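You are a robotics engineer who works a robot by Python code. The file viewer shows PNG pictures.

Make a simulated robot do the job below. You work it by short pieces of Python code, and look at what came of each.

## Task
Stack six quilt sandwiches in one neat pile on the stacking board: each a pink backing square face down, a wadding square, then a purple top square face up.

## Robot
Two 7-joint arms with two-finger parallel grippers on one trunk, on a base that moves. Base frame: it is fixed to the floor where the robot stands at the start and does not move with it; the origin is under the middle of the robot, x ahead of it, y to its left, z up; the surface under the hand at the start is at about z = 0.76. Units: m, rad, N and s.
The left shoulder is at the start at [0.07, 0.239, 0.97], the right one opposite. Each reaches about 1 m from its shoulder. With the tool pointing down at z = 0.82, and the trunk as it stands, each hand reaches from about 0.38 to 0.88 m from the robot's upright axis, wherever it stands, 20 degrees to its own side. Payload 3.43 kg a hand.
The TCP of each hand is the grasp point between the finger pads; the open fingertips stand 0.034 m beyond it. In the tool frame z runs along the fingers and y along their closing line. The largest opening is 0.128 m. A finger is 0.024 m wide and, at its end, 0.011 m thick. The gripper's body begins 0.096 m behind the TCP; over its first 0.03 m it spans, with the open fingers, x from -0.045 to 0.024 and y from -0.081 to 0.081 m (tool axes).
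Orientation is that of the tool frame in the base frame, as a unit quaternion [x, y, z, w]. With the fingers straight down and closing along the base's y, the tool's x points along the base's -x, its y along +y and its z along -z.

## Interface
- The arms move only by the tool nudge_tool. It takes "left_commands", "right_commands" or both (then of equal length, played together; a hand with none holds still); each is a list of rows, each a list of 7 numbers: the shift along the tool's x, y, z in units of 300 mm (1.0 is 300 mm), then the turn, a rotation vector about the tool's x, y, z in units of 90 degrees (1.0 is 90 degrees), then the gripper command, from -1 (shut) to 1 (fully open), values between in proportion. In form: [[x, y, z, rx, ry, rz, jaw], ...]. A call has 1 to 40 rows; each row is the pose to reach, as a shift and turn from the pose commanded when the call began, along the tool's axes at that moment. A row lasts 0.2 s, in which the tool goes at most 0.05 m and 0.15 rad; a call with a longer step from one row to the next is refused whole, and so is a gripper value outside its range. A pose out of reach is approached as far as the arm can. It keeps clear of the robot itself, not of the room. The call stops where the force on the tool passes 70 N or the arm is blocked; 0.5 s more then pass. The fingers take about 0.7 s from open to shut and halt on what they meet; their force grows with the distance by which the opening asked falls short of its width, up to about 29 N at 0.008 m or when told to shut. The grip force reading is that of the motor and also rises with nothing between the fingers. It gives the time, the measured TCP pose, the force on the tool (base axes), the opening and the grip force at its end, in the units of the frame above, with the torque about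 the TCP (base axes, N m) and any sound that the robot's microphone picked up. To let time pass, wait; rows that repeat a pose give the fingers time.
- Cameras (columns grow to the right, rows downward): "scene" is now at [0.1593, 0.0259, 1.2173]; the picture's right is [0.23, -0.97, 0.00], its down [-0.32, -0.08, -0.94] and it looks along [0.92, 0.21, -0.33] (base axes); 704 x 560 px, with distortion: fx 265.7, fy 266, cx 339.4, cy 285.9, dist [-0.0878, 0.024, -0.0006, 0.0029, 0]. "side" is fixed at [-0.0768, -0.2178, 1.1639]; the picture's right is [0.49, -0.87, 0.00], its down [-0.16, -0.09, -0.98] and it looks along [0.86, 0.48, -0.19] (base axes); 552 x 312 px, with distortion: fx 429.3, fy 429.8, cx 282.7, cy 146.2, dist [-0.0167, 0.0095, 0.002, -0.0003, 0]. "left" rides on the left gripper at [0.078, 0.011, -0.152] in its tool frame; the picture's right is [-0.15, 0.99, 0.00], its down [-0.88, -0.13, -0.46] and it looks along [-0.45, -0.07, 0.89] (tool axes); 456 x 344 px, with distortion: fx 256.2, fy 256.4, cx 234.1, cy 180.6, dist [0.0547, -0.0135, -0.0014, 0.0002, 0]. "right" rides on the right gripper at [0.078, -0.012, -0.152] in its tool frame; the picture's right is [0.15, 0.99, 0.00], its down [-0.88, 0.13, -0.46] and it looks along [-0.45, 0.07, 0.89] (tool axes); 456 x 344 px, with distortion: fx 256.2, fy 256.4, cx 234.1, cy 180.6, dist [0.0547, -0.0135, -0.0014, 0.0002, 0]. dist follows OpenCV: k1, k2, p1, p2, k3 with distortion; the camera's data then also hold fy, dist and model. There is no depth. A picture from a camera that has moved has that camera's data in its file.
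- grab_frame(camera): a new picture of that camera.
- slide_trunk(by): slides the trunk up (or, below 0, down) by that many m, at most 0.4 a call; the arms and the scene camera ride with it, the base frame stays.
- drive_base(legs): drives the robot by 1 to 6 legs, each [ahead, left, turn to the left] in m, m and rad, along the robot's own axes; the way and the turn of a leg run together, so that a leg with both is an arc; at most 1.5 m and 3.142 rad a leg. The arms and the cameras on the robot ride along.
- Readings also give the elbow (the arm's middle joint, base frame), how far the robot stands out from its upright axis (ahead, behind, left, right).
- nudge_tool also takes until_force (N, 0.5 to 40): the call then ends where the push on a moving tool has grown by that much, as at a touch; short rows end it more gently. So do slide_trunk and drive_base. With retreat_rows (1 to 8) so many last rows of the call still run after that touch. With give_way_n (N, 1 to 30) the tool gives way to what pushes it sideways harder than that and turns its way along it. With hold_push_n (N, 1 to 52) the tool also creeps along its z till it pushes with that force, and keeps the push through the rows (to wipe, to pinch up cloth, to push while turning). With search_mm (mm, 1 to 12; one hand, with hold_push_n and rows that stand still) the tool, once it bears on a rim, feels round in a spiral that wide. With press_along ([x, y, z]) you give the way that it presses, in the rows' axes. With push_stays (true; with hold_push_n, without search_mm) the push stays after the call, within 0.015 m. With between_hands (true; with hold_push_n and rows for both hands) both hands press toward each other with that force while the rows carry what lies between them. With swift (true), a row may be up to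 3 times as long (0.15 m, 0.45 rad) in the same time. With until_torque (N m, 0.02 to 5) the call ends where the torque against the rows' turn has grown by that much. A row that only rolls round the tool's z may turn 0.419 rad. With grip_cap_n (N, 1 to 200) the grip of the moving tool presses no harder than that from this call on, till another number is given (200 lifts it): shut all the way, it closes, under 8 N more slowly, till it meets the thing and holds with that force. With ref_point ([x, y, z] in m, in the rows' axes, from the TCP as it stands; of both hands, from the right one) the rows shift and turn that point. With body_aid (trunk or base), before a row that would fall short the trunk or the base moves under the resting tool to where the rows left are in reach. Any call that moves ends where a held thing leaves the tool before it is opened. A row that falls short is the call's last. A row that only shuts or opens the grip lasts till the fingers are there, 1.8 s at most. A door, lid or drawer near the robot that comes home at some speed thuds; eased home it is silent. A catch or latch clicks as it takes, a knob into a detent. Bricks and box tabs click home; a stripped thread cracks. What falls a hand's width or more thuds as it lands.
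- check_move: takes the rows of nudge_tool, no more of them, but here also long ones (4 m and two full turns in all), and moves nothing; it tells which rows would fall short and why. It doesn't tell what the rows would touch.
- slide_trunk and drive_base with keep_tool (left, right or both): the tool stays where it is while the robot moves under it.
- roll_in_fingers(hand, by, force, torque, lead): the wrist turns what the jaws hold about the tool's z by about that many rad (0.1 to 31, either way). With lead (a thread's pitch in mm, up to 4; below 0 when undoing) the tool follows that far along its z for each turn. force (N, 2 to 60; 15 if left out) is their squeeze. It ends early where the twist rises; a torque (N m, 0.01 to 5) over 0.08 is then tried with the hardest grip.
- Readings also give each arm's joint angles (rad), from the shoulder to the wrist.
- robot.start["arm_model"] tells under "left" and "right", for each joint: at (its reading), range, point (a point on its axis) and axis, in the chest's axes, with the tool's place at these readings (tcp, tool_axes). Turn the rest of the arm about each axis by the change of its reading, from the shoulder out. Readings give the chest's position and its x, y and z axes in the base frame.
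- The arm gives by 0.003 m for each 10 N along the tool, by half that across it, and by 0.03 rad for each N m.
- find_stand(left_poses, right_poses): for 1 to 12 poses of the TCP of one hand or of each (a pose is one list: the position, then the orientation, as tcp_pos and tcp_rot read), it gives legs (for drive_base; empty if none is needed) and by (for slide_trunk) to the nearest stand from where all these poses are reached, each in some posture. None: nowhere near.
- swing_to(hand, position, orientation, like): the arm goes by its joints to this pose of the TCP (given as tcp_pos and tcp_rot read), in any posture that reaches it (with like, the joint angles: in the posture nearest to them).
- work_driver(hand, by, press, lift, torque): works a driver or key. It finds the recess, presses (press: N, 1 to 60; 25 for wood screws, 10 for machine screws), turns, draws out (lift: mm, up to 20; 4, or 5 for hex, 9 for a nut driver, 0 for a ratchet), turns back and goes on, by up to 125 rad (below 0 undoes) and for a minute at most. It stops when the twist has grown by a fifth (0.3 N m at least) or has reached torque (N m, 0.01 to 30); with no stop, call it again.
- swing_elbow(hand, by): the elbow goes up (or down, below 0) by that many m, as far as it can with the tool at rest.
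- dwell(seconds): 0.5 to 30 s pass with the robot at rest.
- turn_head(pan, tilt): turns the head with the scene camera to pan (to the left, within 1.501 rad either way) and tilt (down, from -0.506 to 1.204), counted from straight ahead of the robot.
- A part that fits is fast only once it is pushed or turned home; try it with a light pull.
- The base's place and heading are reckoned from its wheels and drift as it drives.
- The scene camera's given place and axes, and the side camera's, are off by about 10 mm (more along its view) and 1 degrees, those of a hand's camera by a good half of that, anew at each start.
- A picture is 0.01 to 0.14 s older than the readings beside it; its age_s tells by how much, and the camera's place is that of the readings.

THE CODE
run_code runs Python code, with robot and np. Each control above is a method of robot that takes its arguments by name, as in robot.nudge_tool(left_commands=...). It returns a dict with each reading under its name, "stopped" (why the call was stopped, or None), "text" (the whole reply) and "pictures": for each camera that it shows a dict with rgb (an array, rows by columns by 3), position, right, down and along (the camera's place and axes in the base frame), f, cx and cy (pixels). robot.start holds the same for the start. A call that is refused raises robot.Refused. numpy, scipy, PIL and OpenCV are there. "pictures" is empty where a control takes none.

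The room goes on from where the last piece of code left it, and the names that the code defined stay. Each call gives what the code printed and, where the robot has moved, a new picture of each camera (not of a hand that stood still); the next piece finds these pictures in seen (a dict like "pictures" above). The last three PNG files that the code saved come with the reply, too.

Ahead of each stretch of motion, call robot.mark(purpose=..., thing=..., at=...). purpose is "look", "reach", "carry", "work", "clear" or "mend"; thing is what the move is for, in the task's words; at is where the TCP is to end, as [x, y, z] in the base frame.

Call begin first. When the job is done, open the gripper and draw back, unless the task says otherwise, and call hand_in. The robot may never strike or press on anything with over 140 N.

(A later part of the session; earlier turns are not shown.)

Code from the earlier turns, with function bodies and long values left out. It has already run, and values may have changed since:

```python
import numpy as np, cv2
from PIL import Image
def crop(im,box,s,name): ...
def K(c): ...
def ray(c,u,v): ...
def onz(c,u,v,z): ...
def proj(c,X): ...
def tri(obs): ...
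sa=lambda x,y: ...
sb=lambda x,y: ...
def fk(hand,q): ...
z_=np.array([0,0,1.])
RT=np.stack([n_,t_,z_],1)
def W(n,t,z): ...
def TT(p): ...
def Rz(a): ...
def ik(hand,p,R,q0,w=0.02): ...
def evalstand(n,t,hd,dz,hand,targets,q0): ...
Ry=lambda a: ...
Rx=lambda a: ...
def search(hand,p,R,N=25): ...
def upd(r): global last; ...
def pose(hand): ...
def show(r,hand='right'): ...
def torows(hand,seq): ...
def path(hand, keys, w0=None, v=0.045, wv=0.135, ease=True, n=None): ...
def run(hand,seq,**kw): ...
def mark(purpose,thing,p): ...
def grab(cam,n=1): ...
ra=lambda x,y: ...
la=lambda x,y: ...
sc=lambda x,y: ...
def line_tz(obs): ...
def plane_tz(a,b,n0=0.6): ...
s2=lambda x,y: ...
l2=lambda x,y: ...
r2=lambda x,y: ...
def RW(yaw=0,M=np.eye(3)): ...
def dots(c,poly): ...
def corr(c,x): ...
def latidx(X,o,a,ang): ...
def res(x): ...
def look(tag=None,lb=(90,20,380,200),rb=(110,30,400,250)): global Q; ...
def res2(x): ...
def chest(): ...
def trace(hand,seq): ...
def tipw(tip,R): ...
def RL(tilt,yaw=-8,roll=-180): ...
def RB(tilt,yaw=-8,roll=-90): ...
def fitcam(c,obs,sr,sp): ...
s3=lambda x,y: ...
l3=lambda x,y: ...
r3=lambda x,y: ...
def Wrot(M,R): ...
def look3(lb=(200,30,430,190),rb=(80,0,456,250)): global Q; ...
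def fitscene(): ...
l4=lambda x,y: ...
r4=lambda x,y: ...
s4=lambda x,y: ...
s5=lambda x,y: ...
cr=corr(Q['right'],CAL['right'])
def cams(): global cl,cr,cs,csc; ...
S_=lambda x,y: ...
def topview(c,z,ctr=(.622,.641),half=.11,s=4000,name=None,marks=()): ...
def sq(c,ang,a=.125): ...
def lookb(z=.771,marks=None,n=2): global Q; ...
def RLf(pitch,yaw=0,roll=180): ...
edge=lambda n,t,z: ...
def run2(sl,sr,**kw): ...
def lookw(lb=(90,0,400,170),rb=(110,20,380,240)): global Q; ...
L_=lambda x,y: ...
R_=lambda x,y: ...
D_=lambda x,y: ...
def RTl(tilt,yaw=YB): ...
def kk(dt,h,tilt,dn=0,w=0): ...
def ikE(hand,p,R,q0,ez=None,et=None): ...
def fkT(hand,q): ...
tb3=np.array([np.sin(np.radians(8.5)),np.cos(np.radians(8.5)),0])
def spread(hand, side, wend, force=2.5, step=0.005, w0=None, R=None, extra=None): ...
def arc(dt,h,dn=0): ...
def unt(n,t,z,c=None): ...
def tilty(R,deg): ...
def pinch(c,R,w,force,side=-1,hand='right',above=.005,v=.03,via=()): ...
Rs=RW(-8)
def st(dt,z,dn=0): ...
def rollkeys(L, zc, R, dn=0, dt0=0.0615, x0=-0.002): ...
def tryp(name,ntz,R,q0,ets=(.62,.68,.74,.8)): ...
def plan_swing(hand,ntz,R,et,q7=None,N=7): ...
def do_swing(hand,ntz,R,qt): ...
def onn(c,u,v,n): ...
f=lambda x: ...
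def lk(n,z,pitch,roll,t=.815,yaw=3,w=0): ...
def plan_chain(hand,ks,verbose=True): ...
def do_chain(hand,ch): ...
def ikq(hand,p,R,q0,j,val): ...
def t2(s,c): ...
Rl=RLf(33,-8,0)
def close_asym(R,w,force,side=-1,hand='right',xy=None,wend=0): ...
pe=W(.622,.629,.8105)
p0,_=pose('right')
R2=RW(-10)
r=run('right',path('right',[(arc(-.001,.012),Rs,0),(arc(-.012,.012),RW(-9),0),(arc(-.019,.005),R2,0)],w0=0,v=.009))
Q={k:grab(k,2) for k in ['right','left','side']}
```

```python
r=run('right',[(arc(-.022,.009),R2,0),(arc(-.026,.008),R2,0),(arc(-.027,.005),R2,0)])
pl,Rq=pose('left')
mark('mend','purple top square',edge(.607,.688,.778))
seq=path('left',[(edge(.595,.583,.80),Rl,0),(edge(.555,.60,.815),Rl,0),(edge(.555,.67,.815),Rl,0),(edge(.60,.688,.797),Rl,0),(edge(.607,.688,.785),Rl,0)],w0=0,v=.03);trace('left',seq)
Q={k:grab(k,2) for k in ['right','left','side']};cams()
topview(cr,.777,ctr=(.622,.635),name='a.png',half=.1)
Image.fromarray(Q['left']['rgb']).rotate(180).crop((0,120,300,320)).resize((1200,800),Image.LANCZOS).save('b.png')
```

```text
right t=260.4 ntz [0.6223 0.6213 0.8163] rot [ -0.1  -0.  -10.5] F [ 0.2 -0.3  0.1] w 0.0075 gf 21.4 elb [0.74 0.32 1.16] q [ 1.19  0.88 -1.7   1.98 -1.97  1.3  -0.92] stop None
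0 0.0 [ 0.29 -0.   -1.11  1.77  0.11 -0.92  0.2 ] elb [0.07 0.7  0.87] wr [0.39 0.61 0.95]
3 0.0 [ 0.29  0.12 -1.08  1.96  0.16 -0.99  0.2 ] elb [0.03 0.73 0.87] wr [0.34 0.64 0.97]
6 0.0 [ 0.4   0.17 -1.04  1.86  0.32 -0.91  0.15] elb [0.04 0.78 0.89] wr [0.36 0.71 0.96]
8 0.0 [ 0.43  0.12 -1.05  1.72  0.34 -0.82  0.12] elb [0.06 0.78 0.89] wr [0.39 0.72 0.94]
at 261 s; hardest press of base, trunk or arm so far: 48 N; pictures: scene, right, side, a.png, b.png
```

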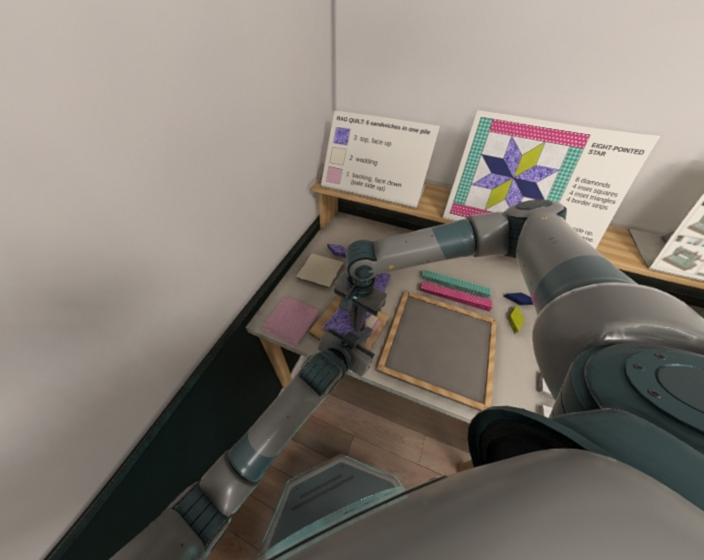

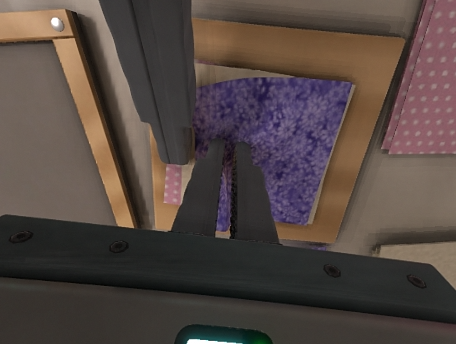

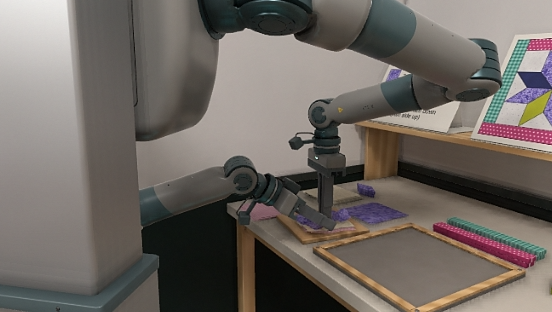

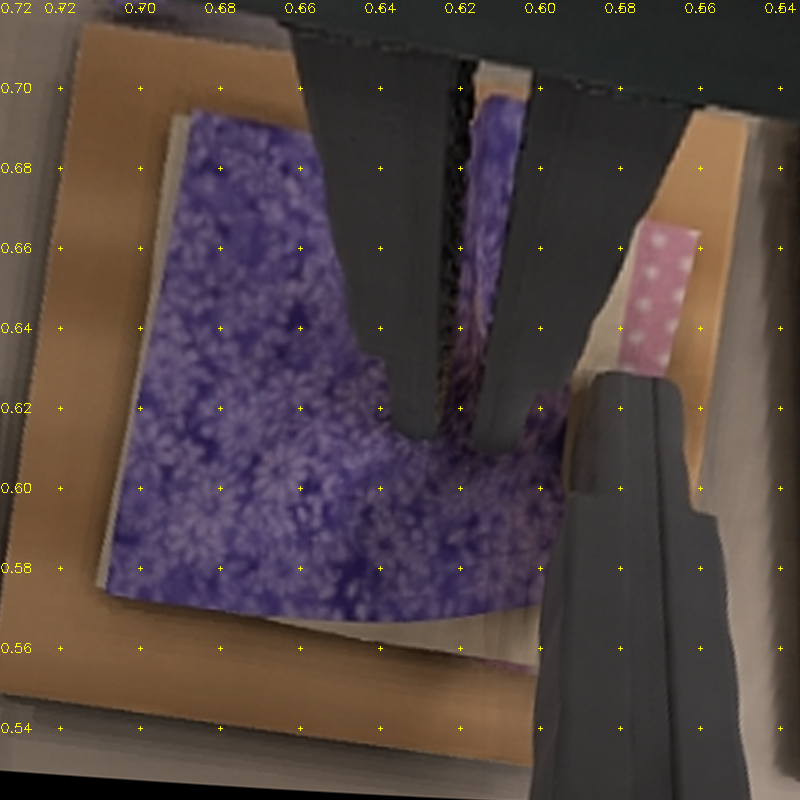

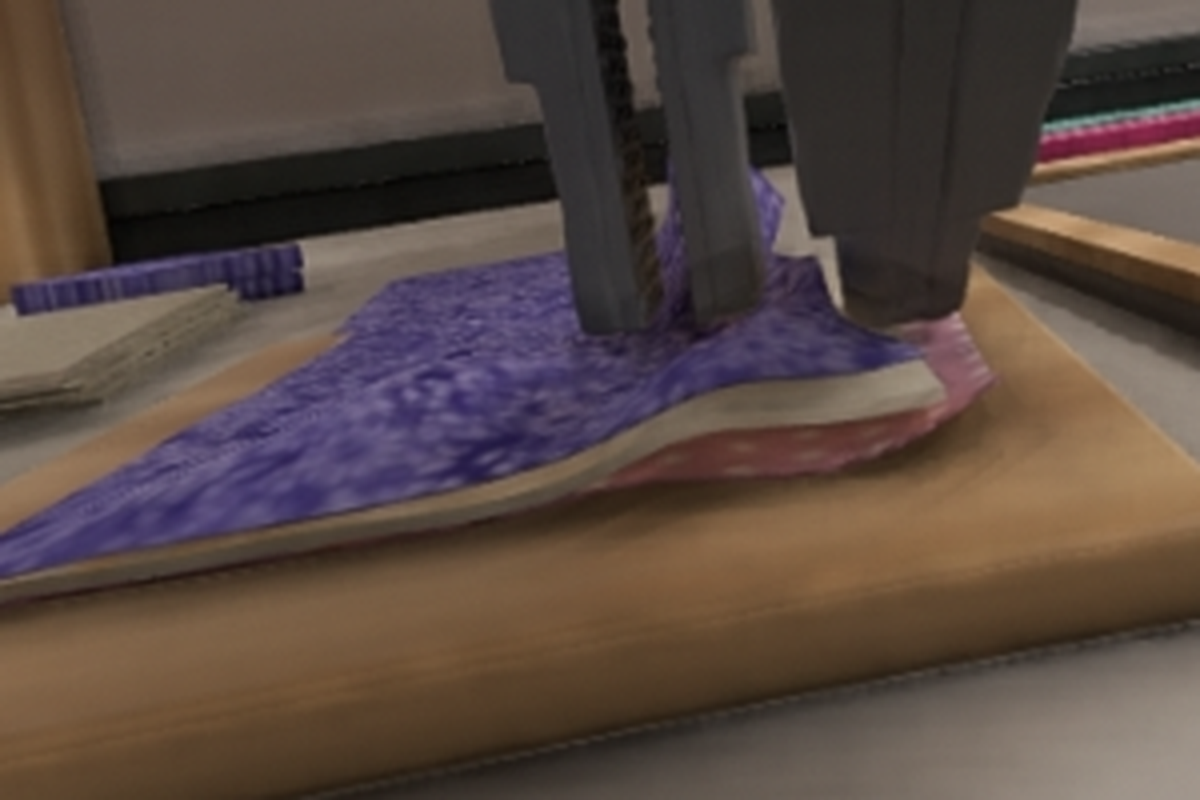

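```python
mark('clear','wadding square',W(.485,.60,.885))
r=run('left',path('left',[(pl+z_*.02-RT[:,0]*.012,Rl,0),(W(.485,.60,.885),Rl,0)],w0=0,v=.035))
mark('mend','purple top square',arc(-.043,0))
R3=tilty(RW(-9),-.3)
r=run('right',[(arc(-.027,-.005),R3,0)],until_force=1.5)
r=spread('right',-1,.038,force=3,R=R3,w0=.0075)
Q={k:grab(k,2) for k in ['right','left','side']};cams()
topview(cr,.777,ctr=(.622,.635),name='a.png',half=.1)
Image.fromarray(Q['left']['rgb']).rotate(180).crop((30,160,330,344)).resize((1200,736),Image.LANCZOS).save('b.png');crop(Q['side']['rgb'],(290,185,370,245),14,'c.png')
```

```text
left t=262.1 ntz [0.4851 0.6011 0.8811] rot [ -3.8 -57.   -7.1] F [0.  0.4 0. ] w 0.0 gf 23.0 elb [0.   0.73 0.86] q [ 0.23  0.15 -1.08  2.17  0.11 -1.15  0.21] stop None
right t=263.2 ntz [0.6219 0.6225 0.8109] rot [-0.3  0.3 -9.4] F [ 0.8 -0.3  1.6] w 0.0074 gf 21.1 elb [0.74 0.32 1.16] q [ 1.18  0.88 -1.7   1.96 -1.97  1.29 -0.94] stop stopped in row 1 (right hand): the force on the tool changed by as much as was asked; the commanded pose now lies on the row's line, as far along as the tool got
right t=265.2 ntz [0.6202 0.6076 0.8097] rot [ 0.  -0.1 -9.1] F [-0.   0.4  2.7] w 0.0374 gf 0.0 elb [0.74 0.31 1.16] q [ 1.17  0.91 -1.7   2.   -2.    1.28 -0.93] stop None
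at 265 s; hardest press of base, trunk or arm so far: 48 N; pictures: scene, right, left, side, a.png, b.png, c.png
```

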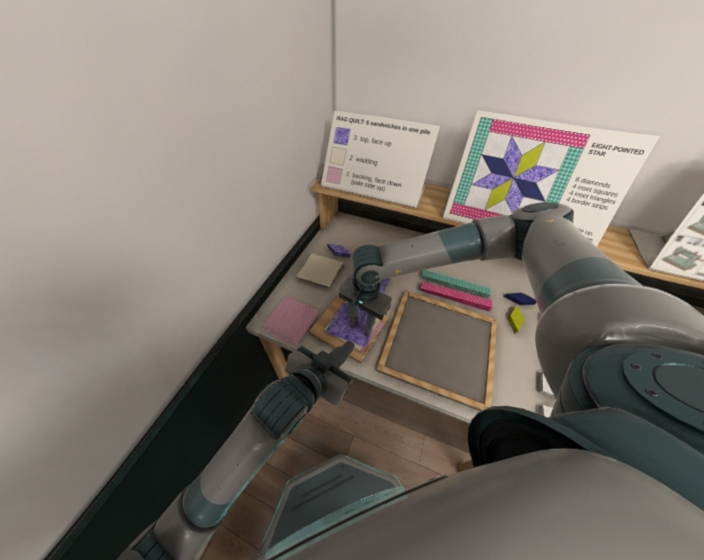

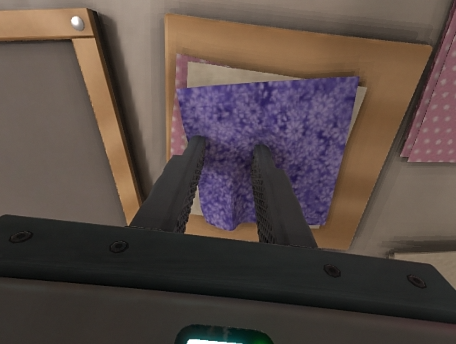

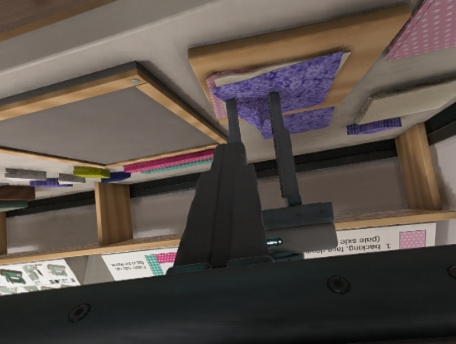

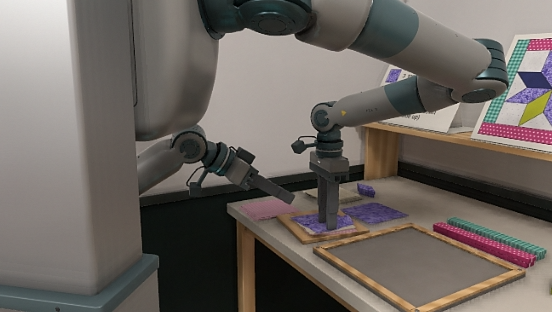

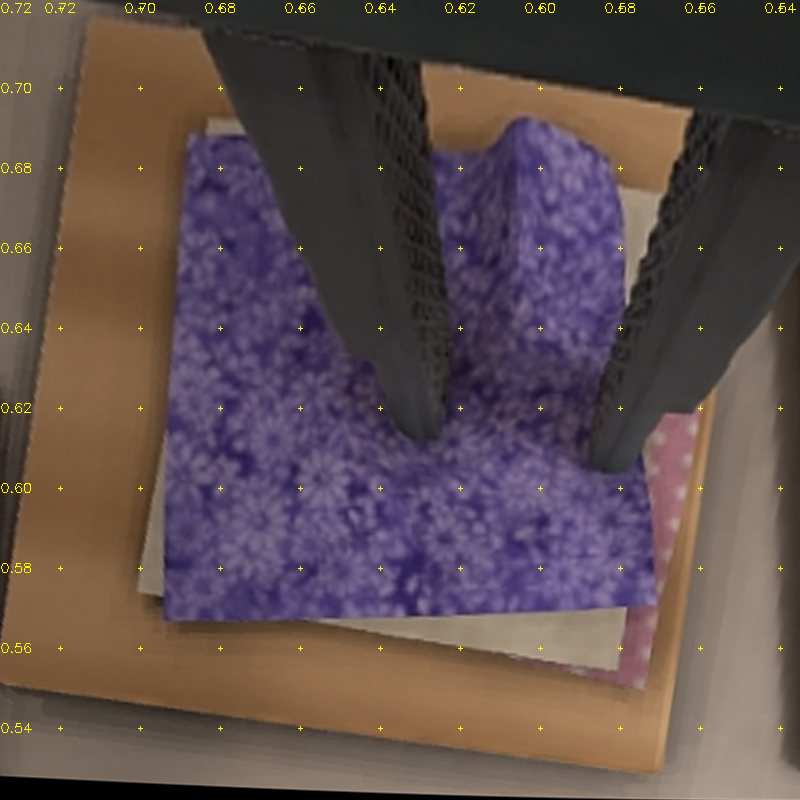

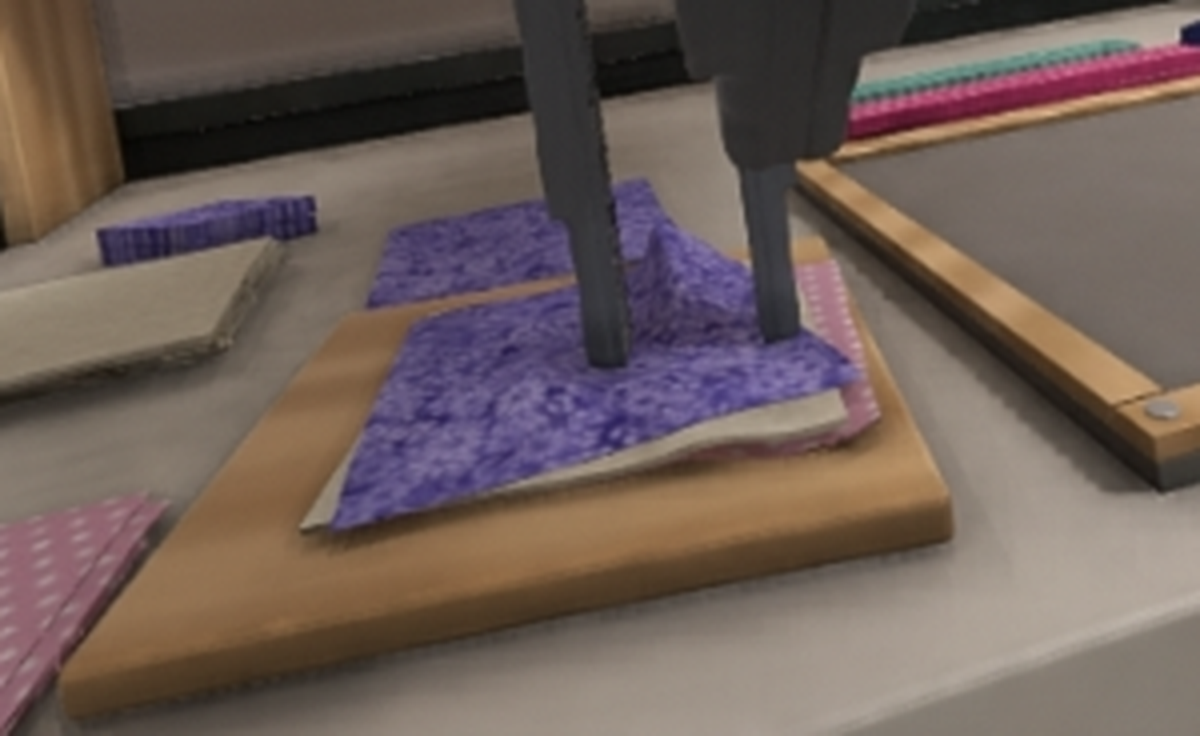

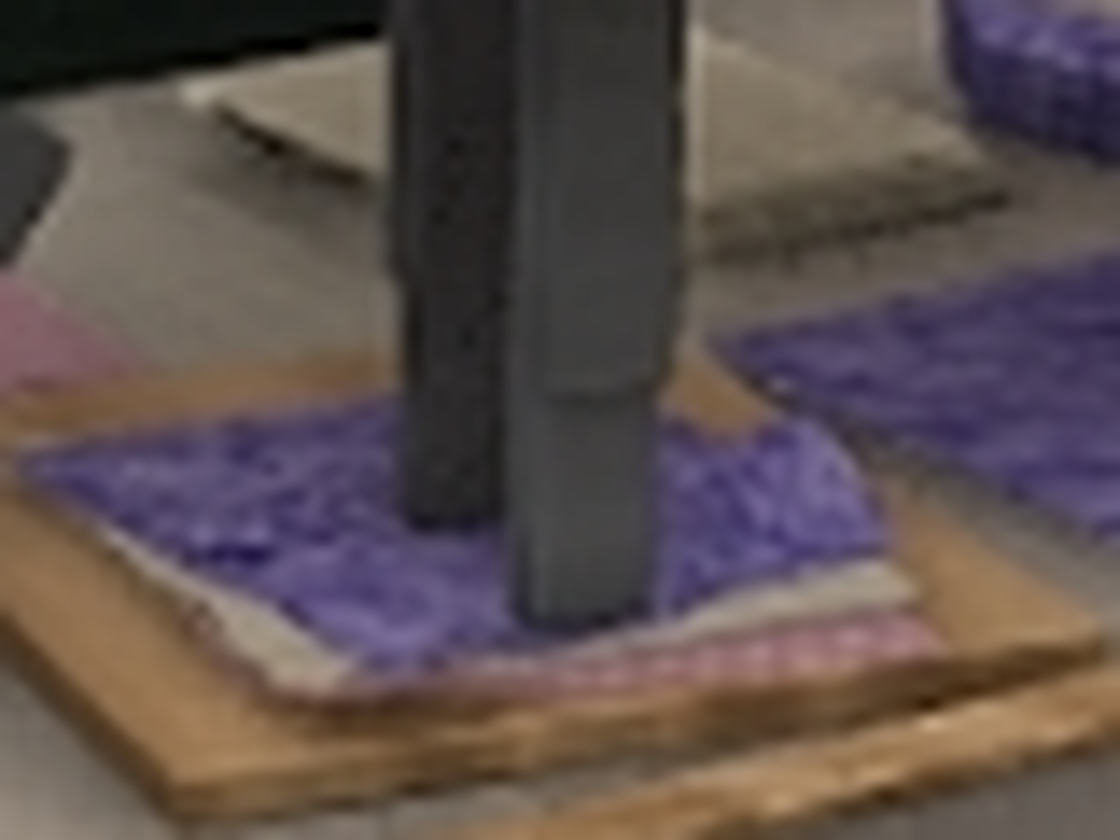

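```python
p0,_=pose('right');T0=TT(p0);R3=RW(-9)
mark('mend','purple top square',arc(.014,0))
r=run('right',[(arc(.014*s,0),R3,.0375) for s in [.12,.4,.7,.92,1]],hold_push_n=2.5)
c=np.array([.664,.606,.8105])+tb3*.014;R4=RW(-6)
r=run('right',path('right',[(arc(.014,.014),R3,.0375),(W(*c)+W(-.02,0,.026),R4,.033),(W(*c)+z_*.022,R4,.031)],w0=.0375,v=.025))
Q={k:grab(k,2) for k in ['right','left','side']};cams()
topview(cr,.777,ctr=(.632,.645),name='a.png',half=.1)
Image.fromarray(Q['left']['rgb']).rotate(180).crop((30,160,330,344)).resize((1200,736),Image.LANCZOS).save('b.png');crop(Q['side']['rgb'],(290,185,370,245),14,'c.png')
```

```text
right t=266.7 ntz [0.6216 0.6201 0.8097] rot [-0.3 -0.1 -9.1] F [-0.3 -1.4  3.2] w 0.0374 gf 0.1 elb [0.74 0.32 1.16] q [ 1.18  0.88 -1.7   1.97 -1.98  1.29 -0.94] stop None
right t=268.4 ntz [0.668  0.6206 0.8327] rot [ 0.1 -0.1 -6.1] F [0.1 0.2 0.4] w 0.0313 gf 0.1 elb [0.74 0.31 1.17] q [ 1.23  0.93 -1.67  1.91 -1.91  1.29 -1.12] stop None
at 268 s; hardest press of base, trunk or arm so far: 48 N; pictures: scene, right, side, a.png, b.png, c.png
```

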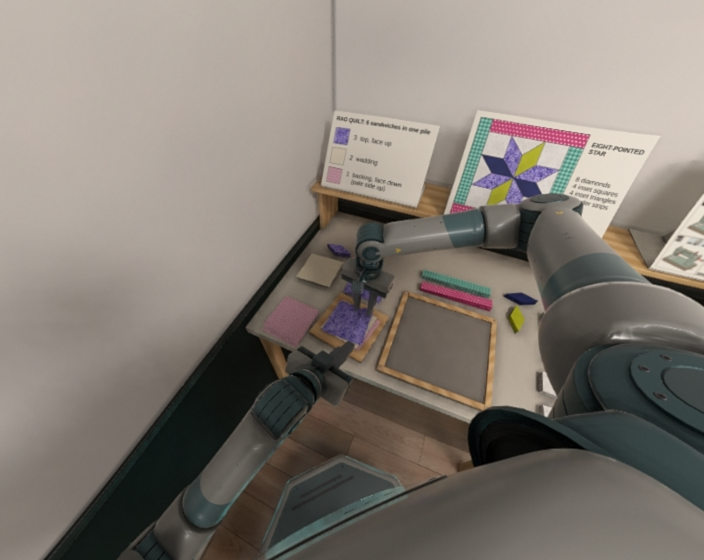

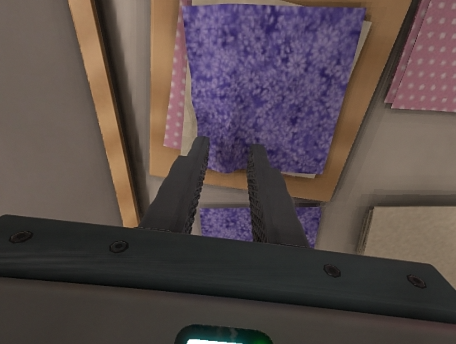

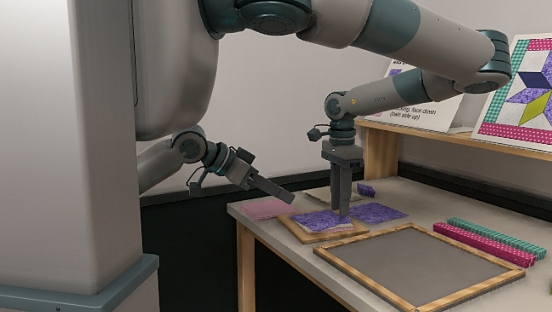

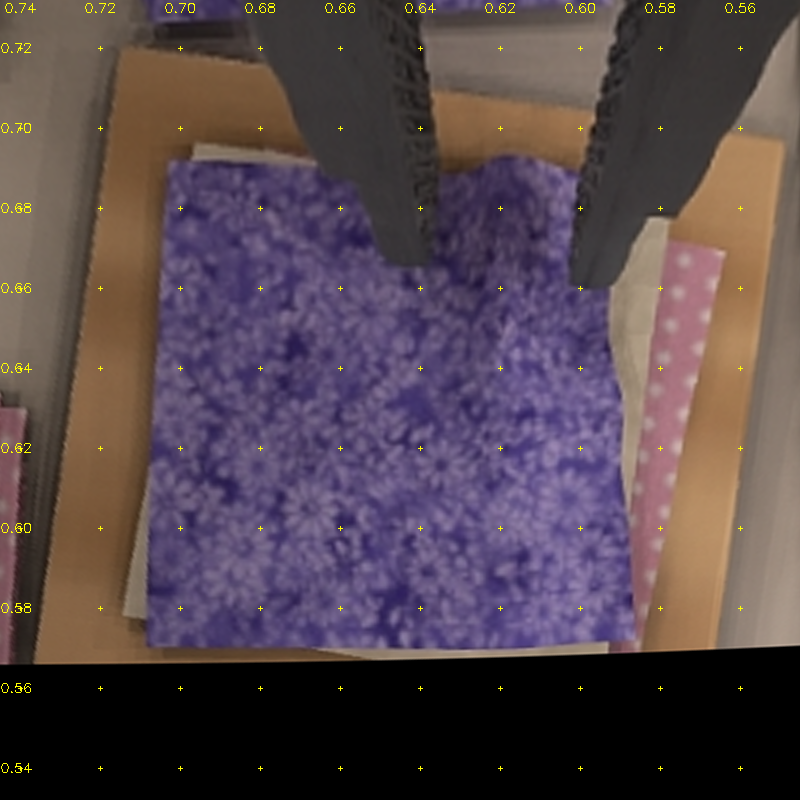

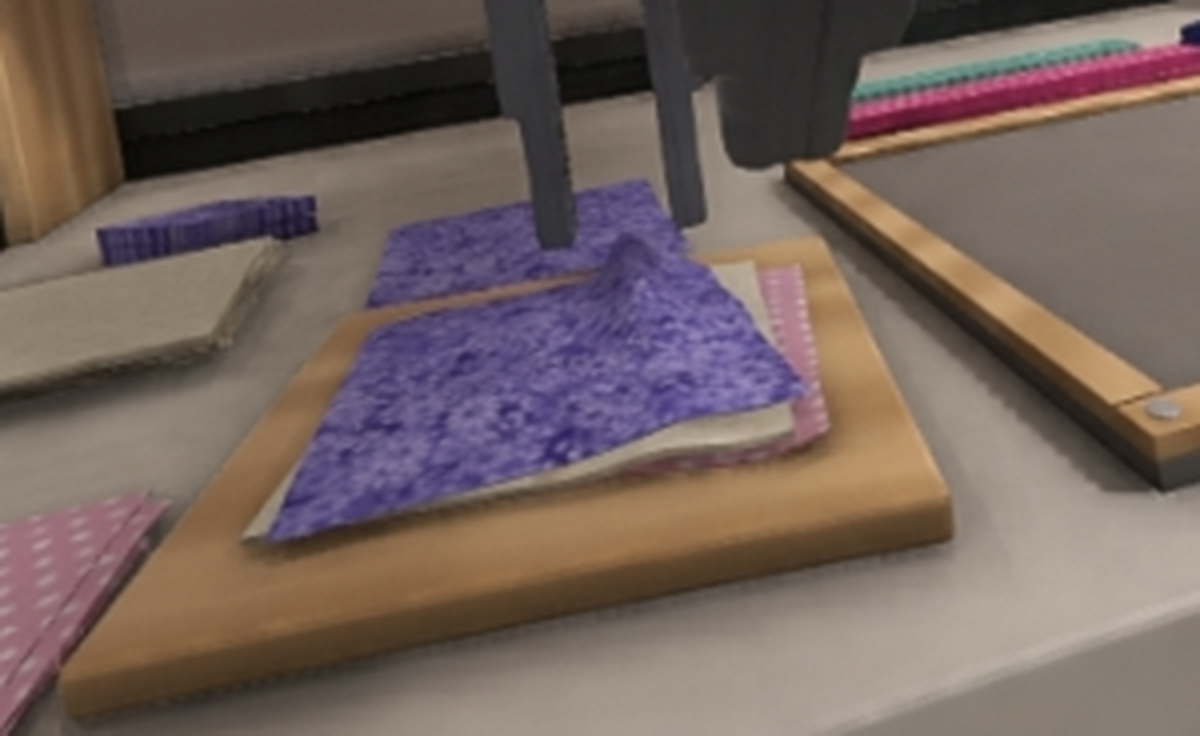

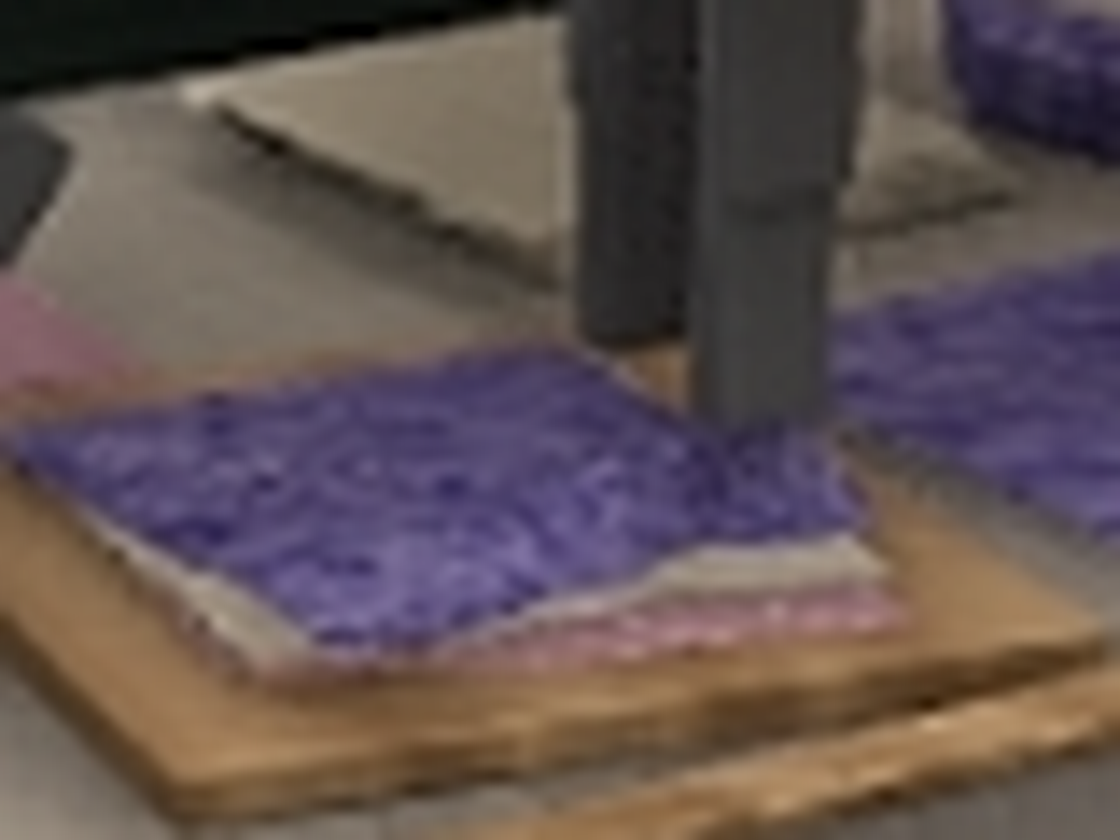

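```python
R4=tilty(RW(-6),-.4);c=np.array([.664,.6195,.8105])
r=run('right',[(W(*c)+z_*.006,R4,.031),(W(*c)-z_*.005,R4,.031)],until_force=1.5)
r=spread('right',-1,.049,force=3,R=R4,w0=.031,step=.0045)
Q={k:grab(k,2) for k in ['right','left','side']};cams()
topview(cr,.777,ctr=(.632,.645),name='a.png',half=.1)
Image.fromarray(Q['left']['rgb']).rotate(180).crop((30,160,330,344)).resize((1200,736),Image.LANCZOS).save('b.png');crop(Q['side']['rgb'],(290,185,370,245),14,'c.png')
```

```text
right t=270.3 ntz [0.663  0.6179 0.8115] rot [-0.4 -0.1 -5.8] F [ 0.5 -0.5  1.3] w 0.0313 gf 0.0 elb [0.74 0.31 1.16] q [ 1.19  0.91 -1.68  1.88 -1.94  1.27 -1.12] stop stopped in row 2 (right hand): the force on the tool changed by as much as was asked; the commanded pose now lies on the row's line, as far along as the tool got
right t=271.7 ntz [0.6617 0.6097 0.8099] rot [-0.2  0.3 -5.8] F [-0.4  1.2  2.4] w 0.0487 gf 0.1 elb [0.74 0.3  1.16] q [ 1.18  0.93 -1.68  1.9  -1.94  1.26 -1.12] stop None
at 272 s; hardest press of base, trunk or arm so far: 48 N; pictures: scene, right, side, a.png, b.png, c.png
```

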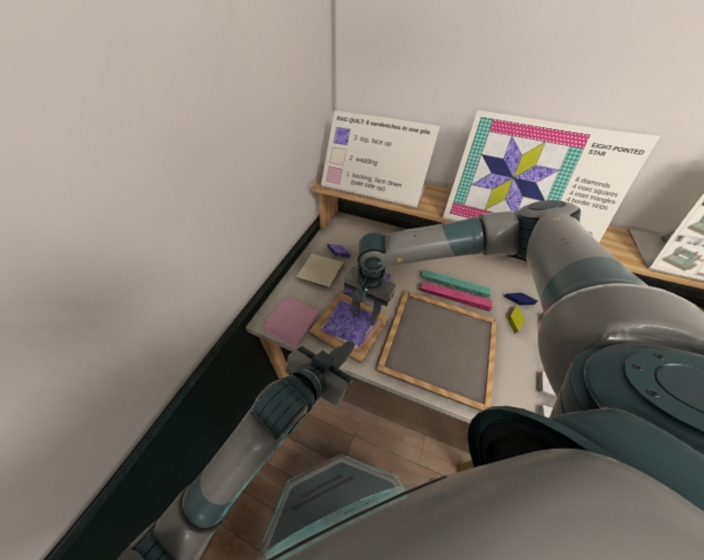

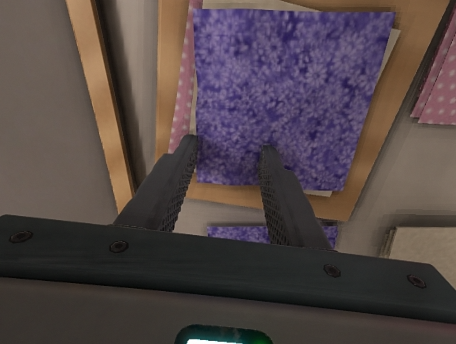

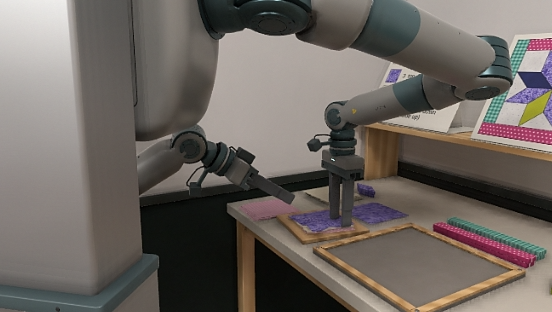

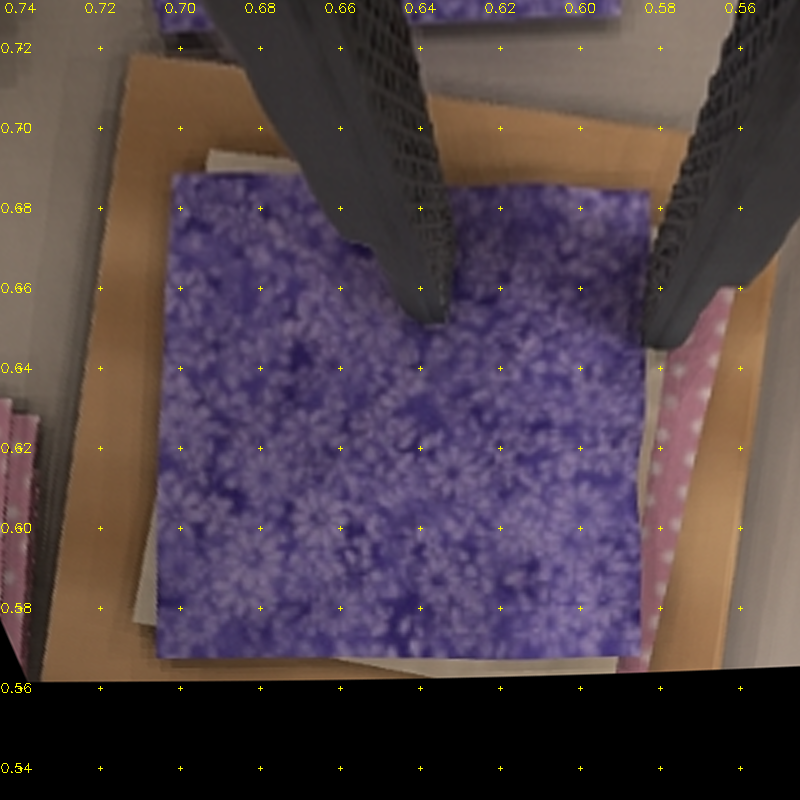

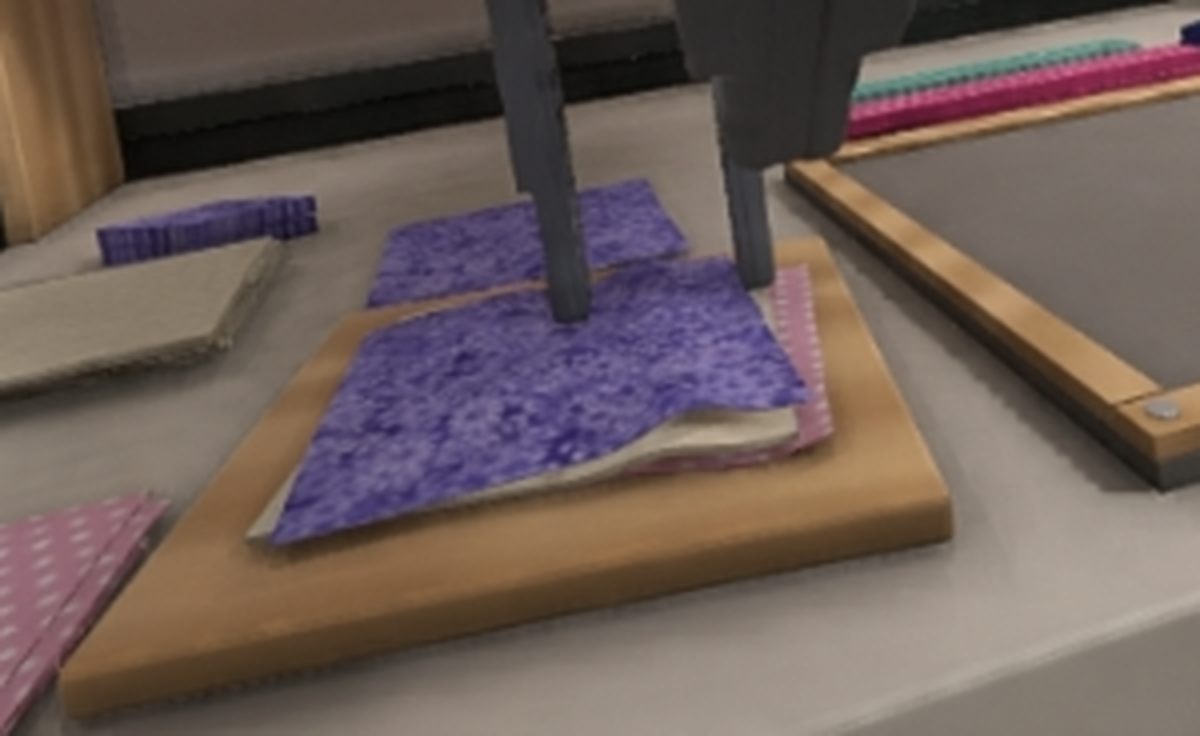

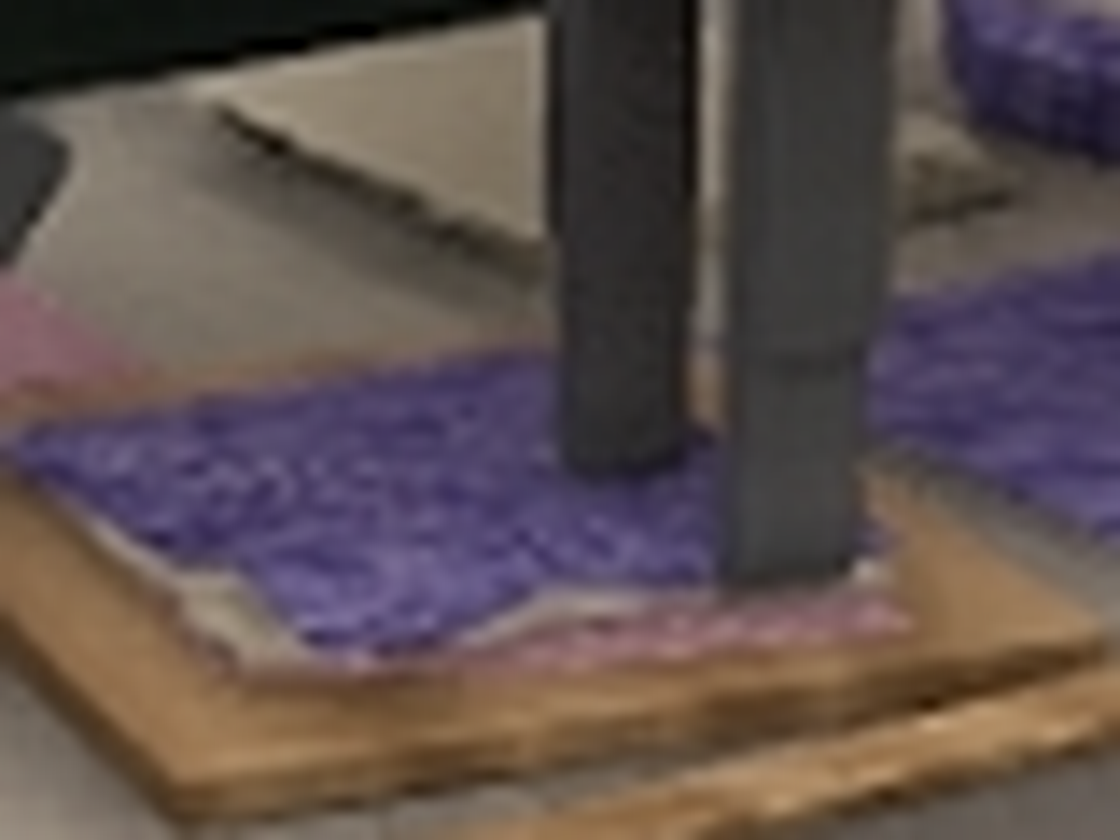

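```python
p0,Rq=pose('right')
mark('reach','pink backing square',W(.57,.785,.798))
seq=path('right',[(p0+z_*.025,Rq,.049),(W(.63,.70,.872),RW(-3),.045),(W(.585,.775,.855),RW(0),.042)],v=.04)
r=run('right',seq)
def lookp(ctr,z,half=.1,marks=(),lb=(30,160,330,344),sb=(230,175,370,250)):
    global Q
    Q={k:grab(k,2) for k in ['right','left','side']};cams()
    topview(cr,z,ctr=ctr,name='a.png',half=half,marks=marks)
    Image.fromarray(Q['left']['rgb']).rotate(180).crop(lb).resize(((lb[2]-lb[0])*4,(lb[3]-lb[1])*4),Image.LANCZOS).save('b.png');crop(Q['side']['rgb'],sb,8,'c.png')
lookp((.58,.80),.764,lb=(0,160,300,344))
```

```text
right t=273.8 ntz [0.5841 0.7772 0.8541] rot [-0.1  0.1 -0. ] F [ 0.6 -0.7  0.6] w 0.043 gf 0.1 elb [0.71 0.47 1.16] q [ 1.29  0.55 -1.64  1.69 -1.84  1.39 -1.08] stop None
at 274 s; hardest press of base, trunk or arm so far: 48 N; pictures: scene, right, side, a.png, b.png, c.png
```

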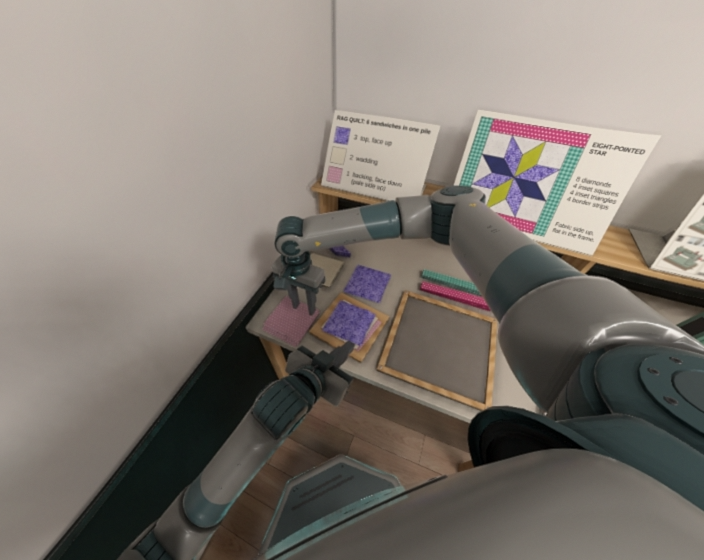

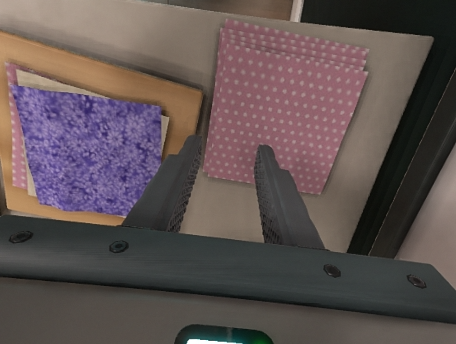

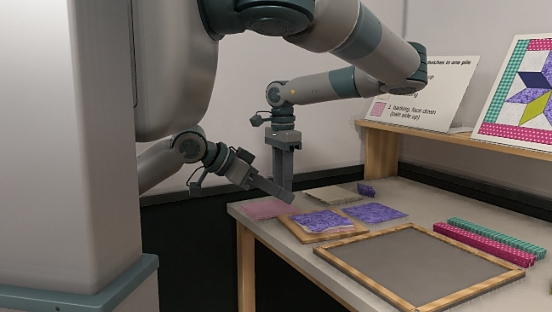

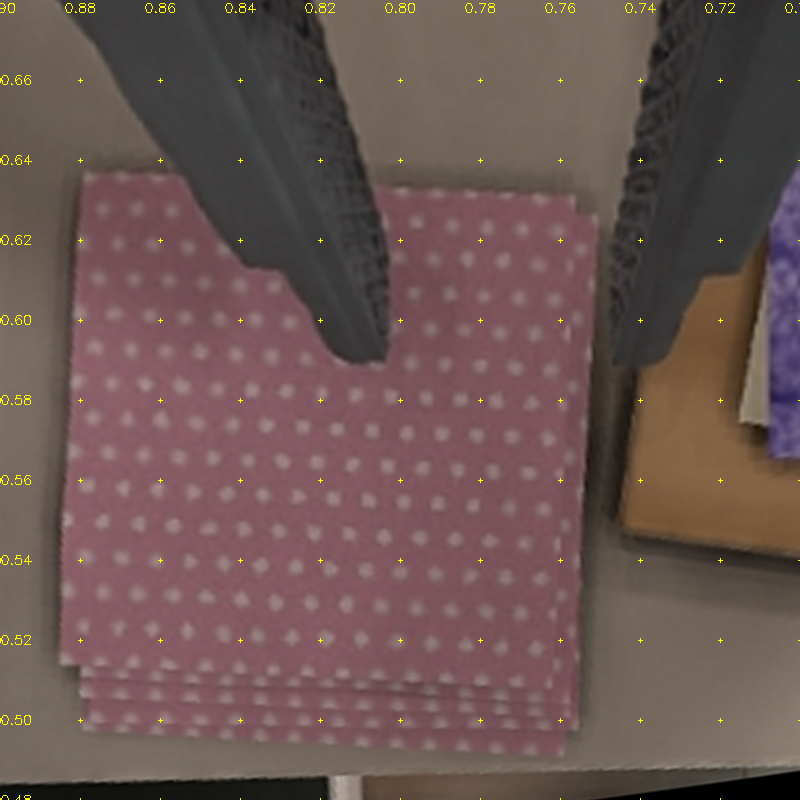

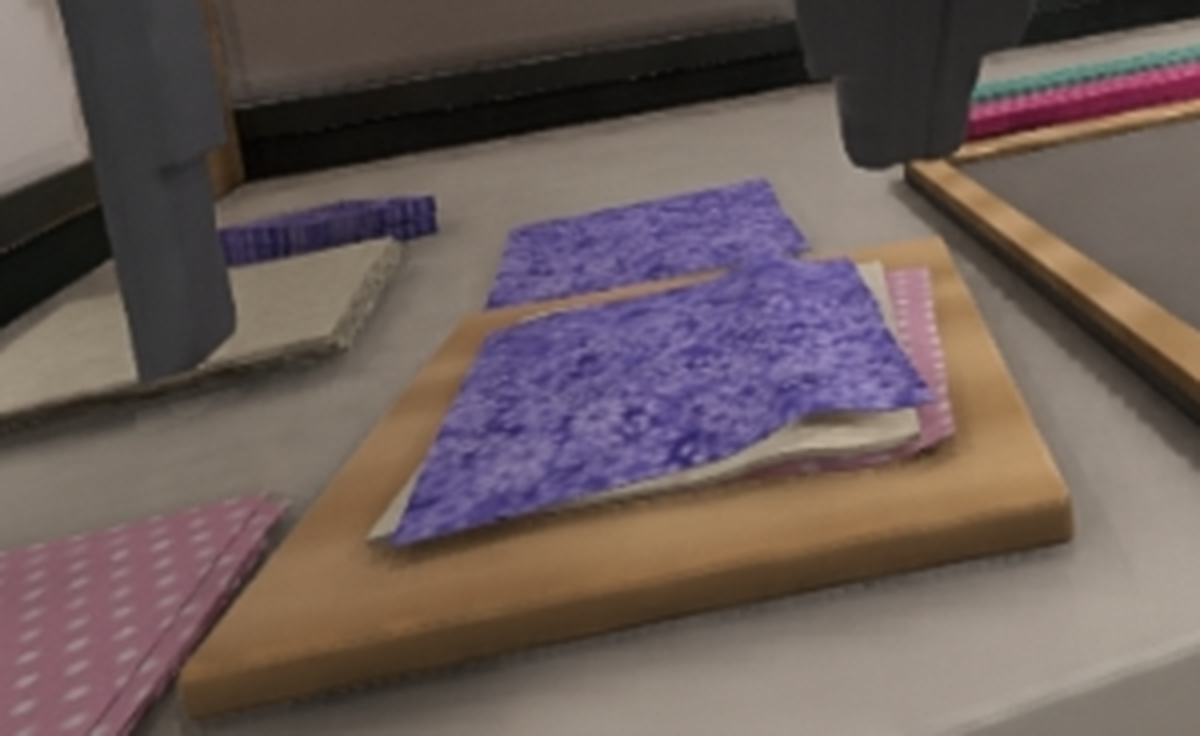

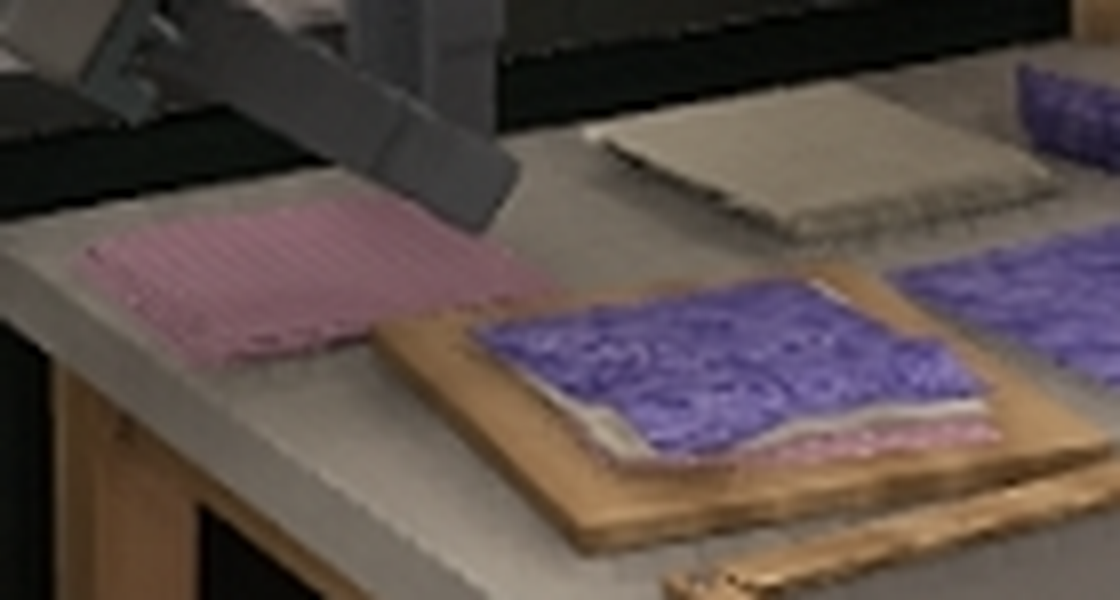

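```python
def pinch(c,yaw,w,force,side=-.5,above=.005,v=.03,via=()):
    pe=W(*c);R=RW(yaw)
    r=run('right',path('right',list(via)+[(pe+z_*.02,R,w),(pe+z_*above,R,w)],v=v))
    r=run('right',[(pe-z_*.006,R,w)],until_force=1.5)
    assert r['stopped'] and 'force on the tool changed' in r['stopped']
    return close_asym(R,w,force,side=side,xy=pe)
mark('reach','pink backing square',W(.571,.7903,.798))
r=pinch((.571,.7903,.7984),-2.8,.042,3.2)
lookp((.58,.80),.764,lb=(0,160,300,344))
```

```text
right t=275.0 ntz [0.5706 0.788  0.8026] rot [-0.2 -0.2 -2.6] F [ 0.3 -0.1 -0.2] w 0.043 gf 0.1 elb [0.69 0.49 1.13] q [ 1.22  0.48 -1.66  1.6  -1.91  1.34 -1.04] stop None
right t=276.2 ntz [0.572  0.7891 0.7996] rot [-0.1 -0.1 -3.2] F [ 0.4 -0.2  1.9] w 0.043 gf 0.0 elb [0.69 0.48 1.13] q [ 1.21  0.48 -1.66  1.59 -1.91  1.33 -1.04] stop stopped in row 1 (right hand): the force on the tool changed by as much as was asked; the commanded pose now lies on the row's line, as far along as the tool got
right t=278.7 ntz [0.5705 0.8007 0.7981] rot [ 0.1 -0.1 -2.6] F [1.  0.1 1.7] w 0.0023 gf 29.1 elb [0.69 0.5  1.13] q [ 1.21  0.46 -1.66  1.56 -1.91  1.32 -1.06] stop None
at 279 s; hardest press of base, trunk or arm so far: 48 N; pictures: scene, right, side, a.png, b.png, c.png
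```

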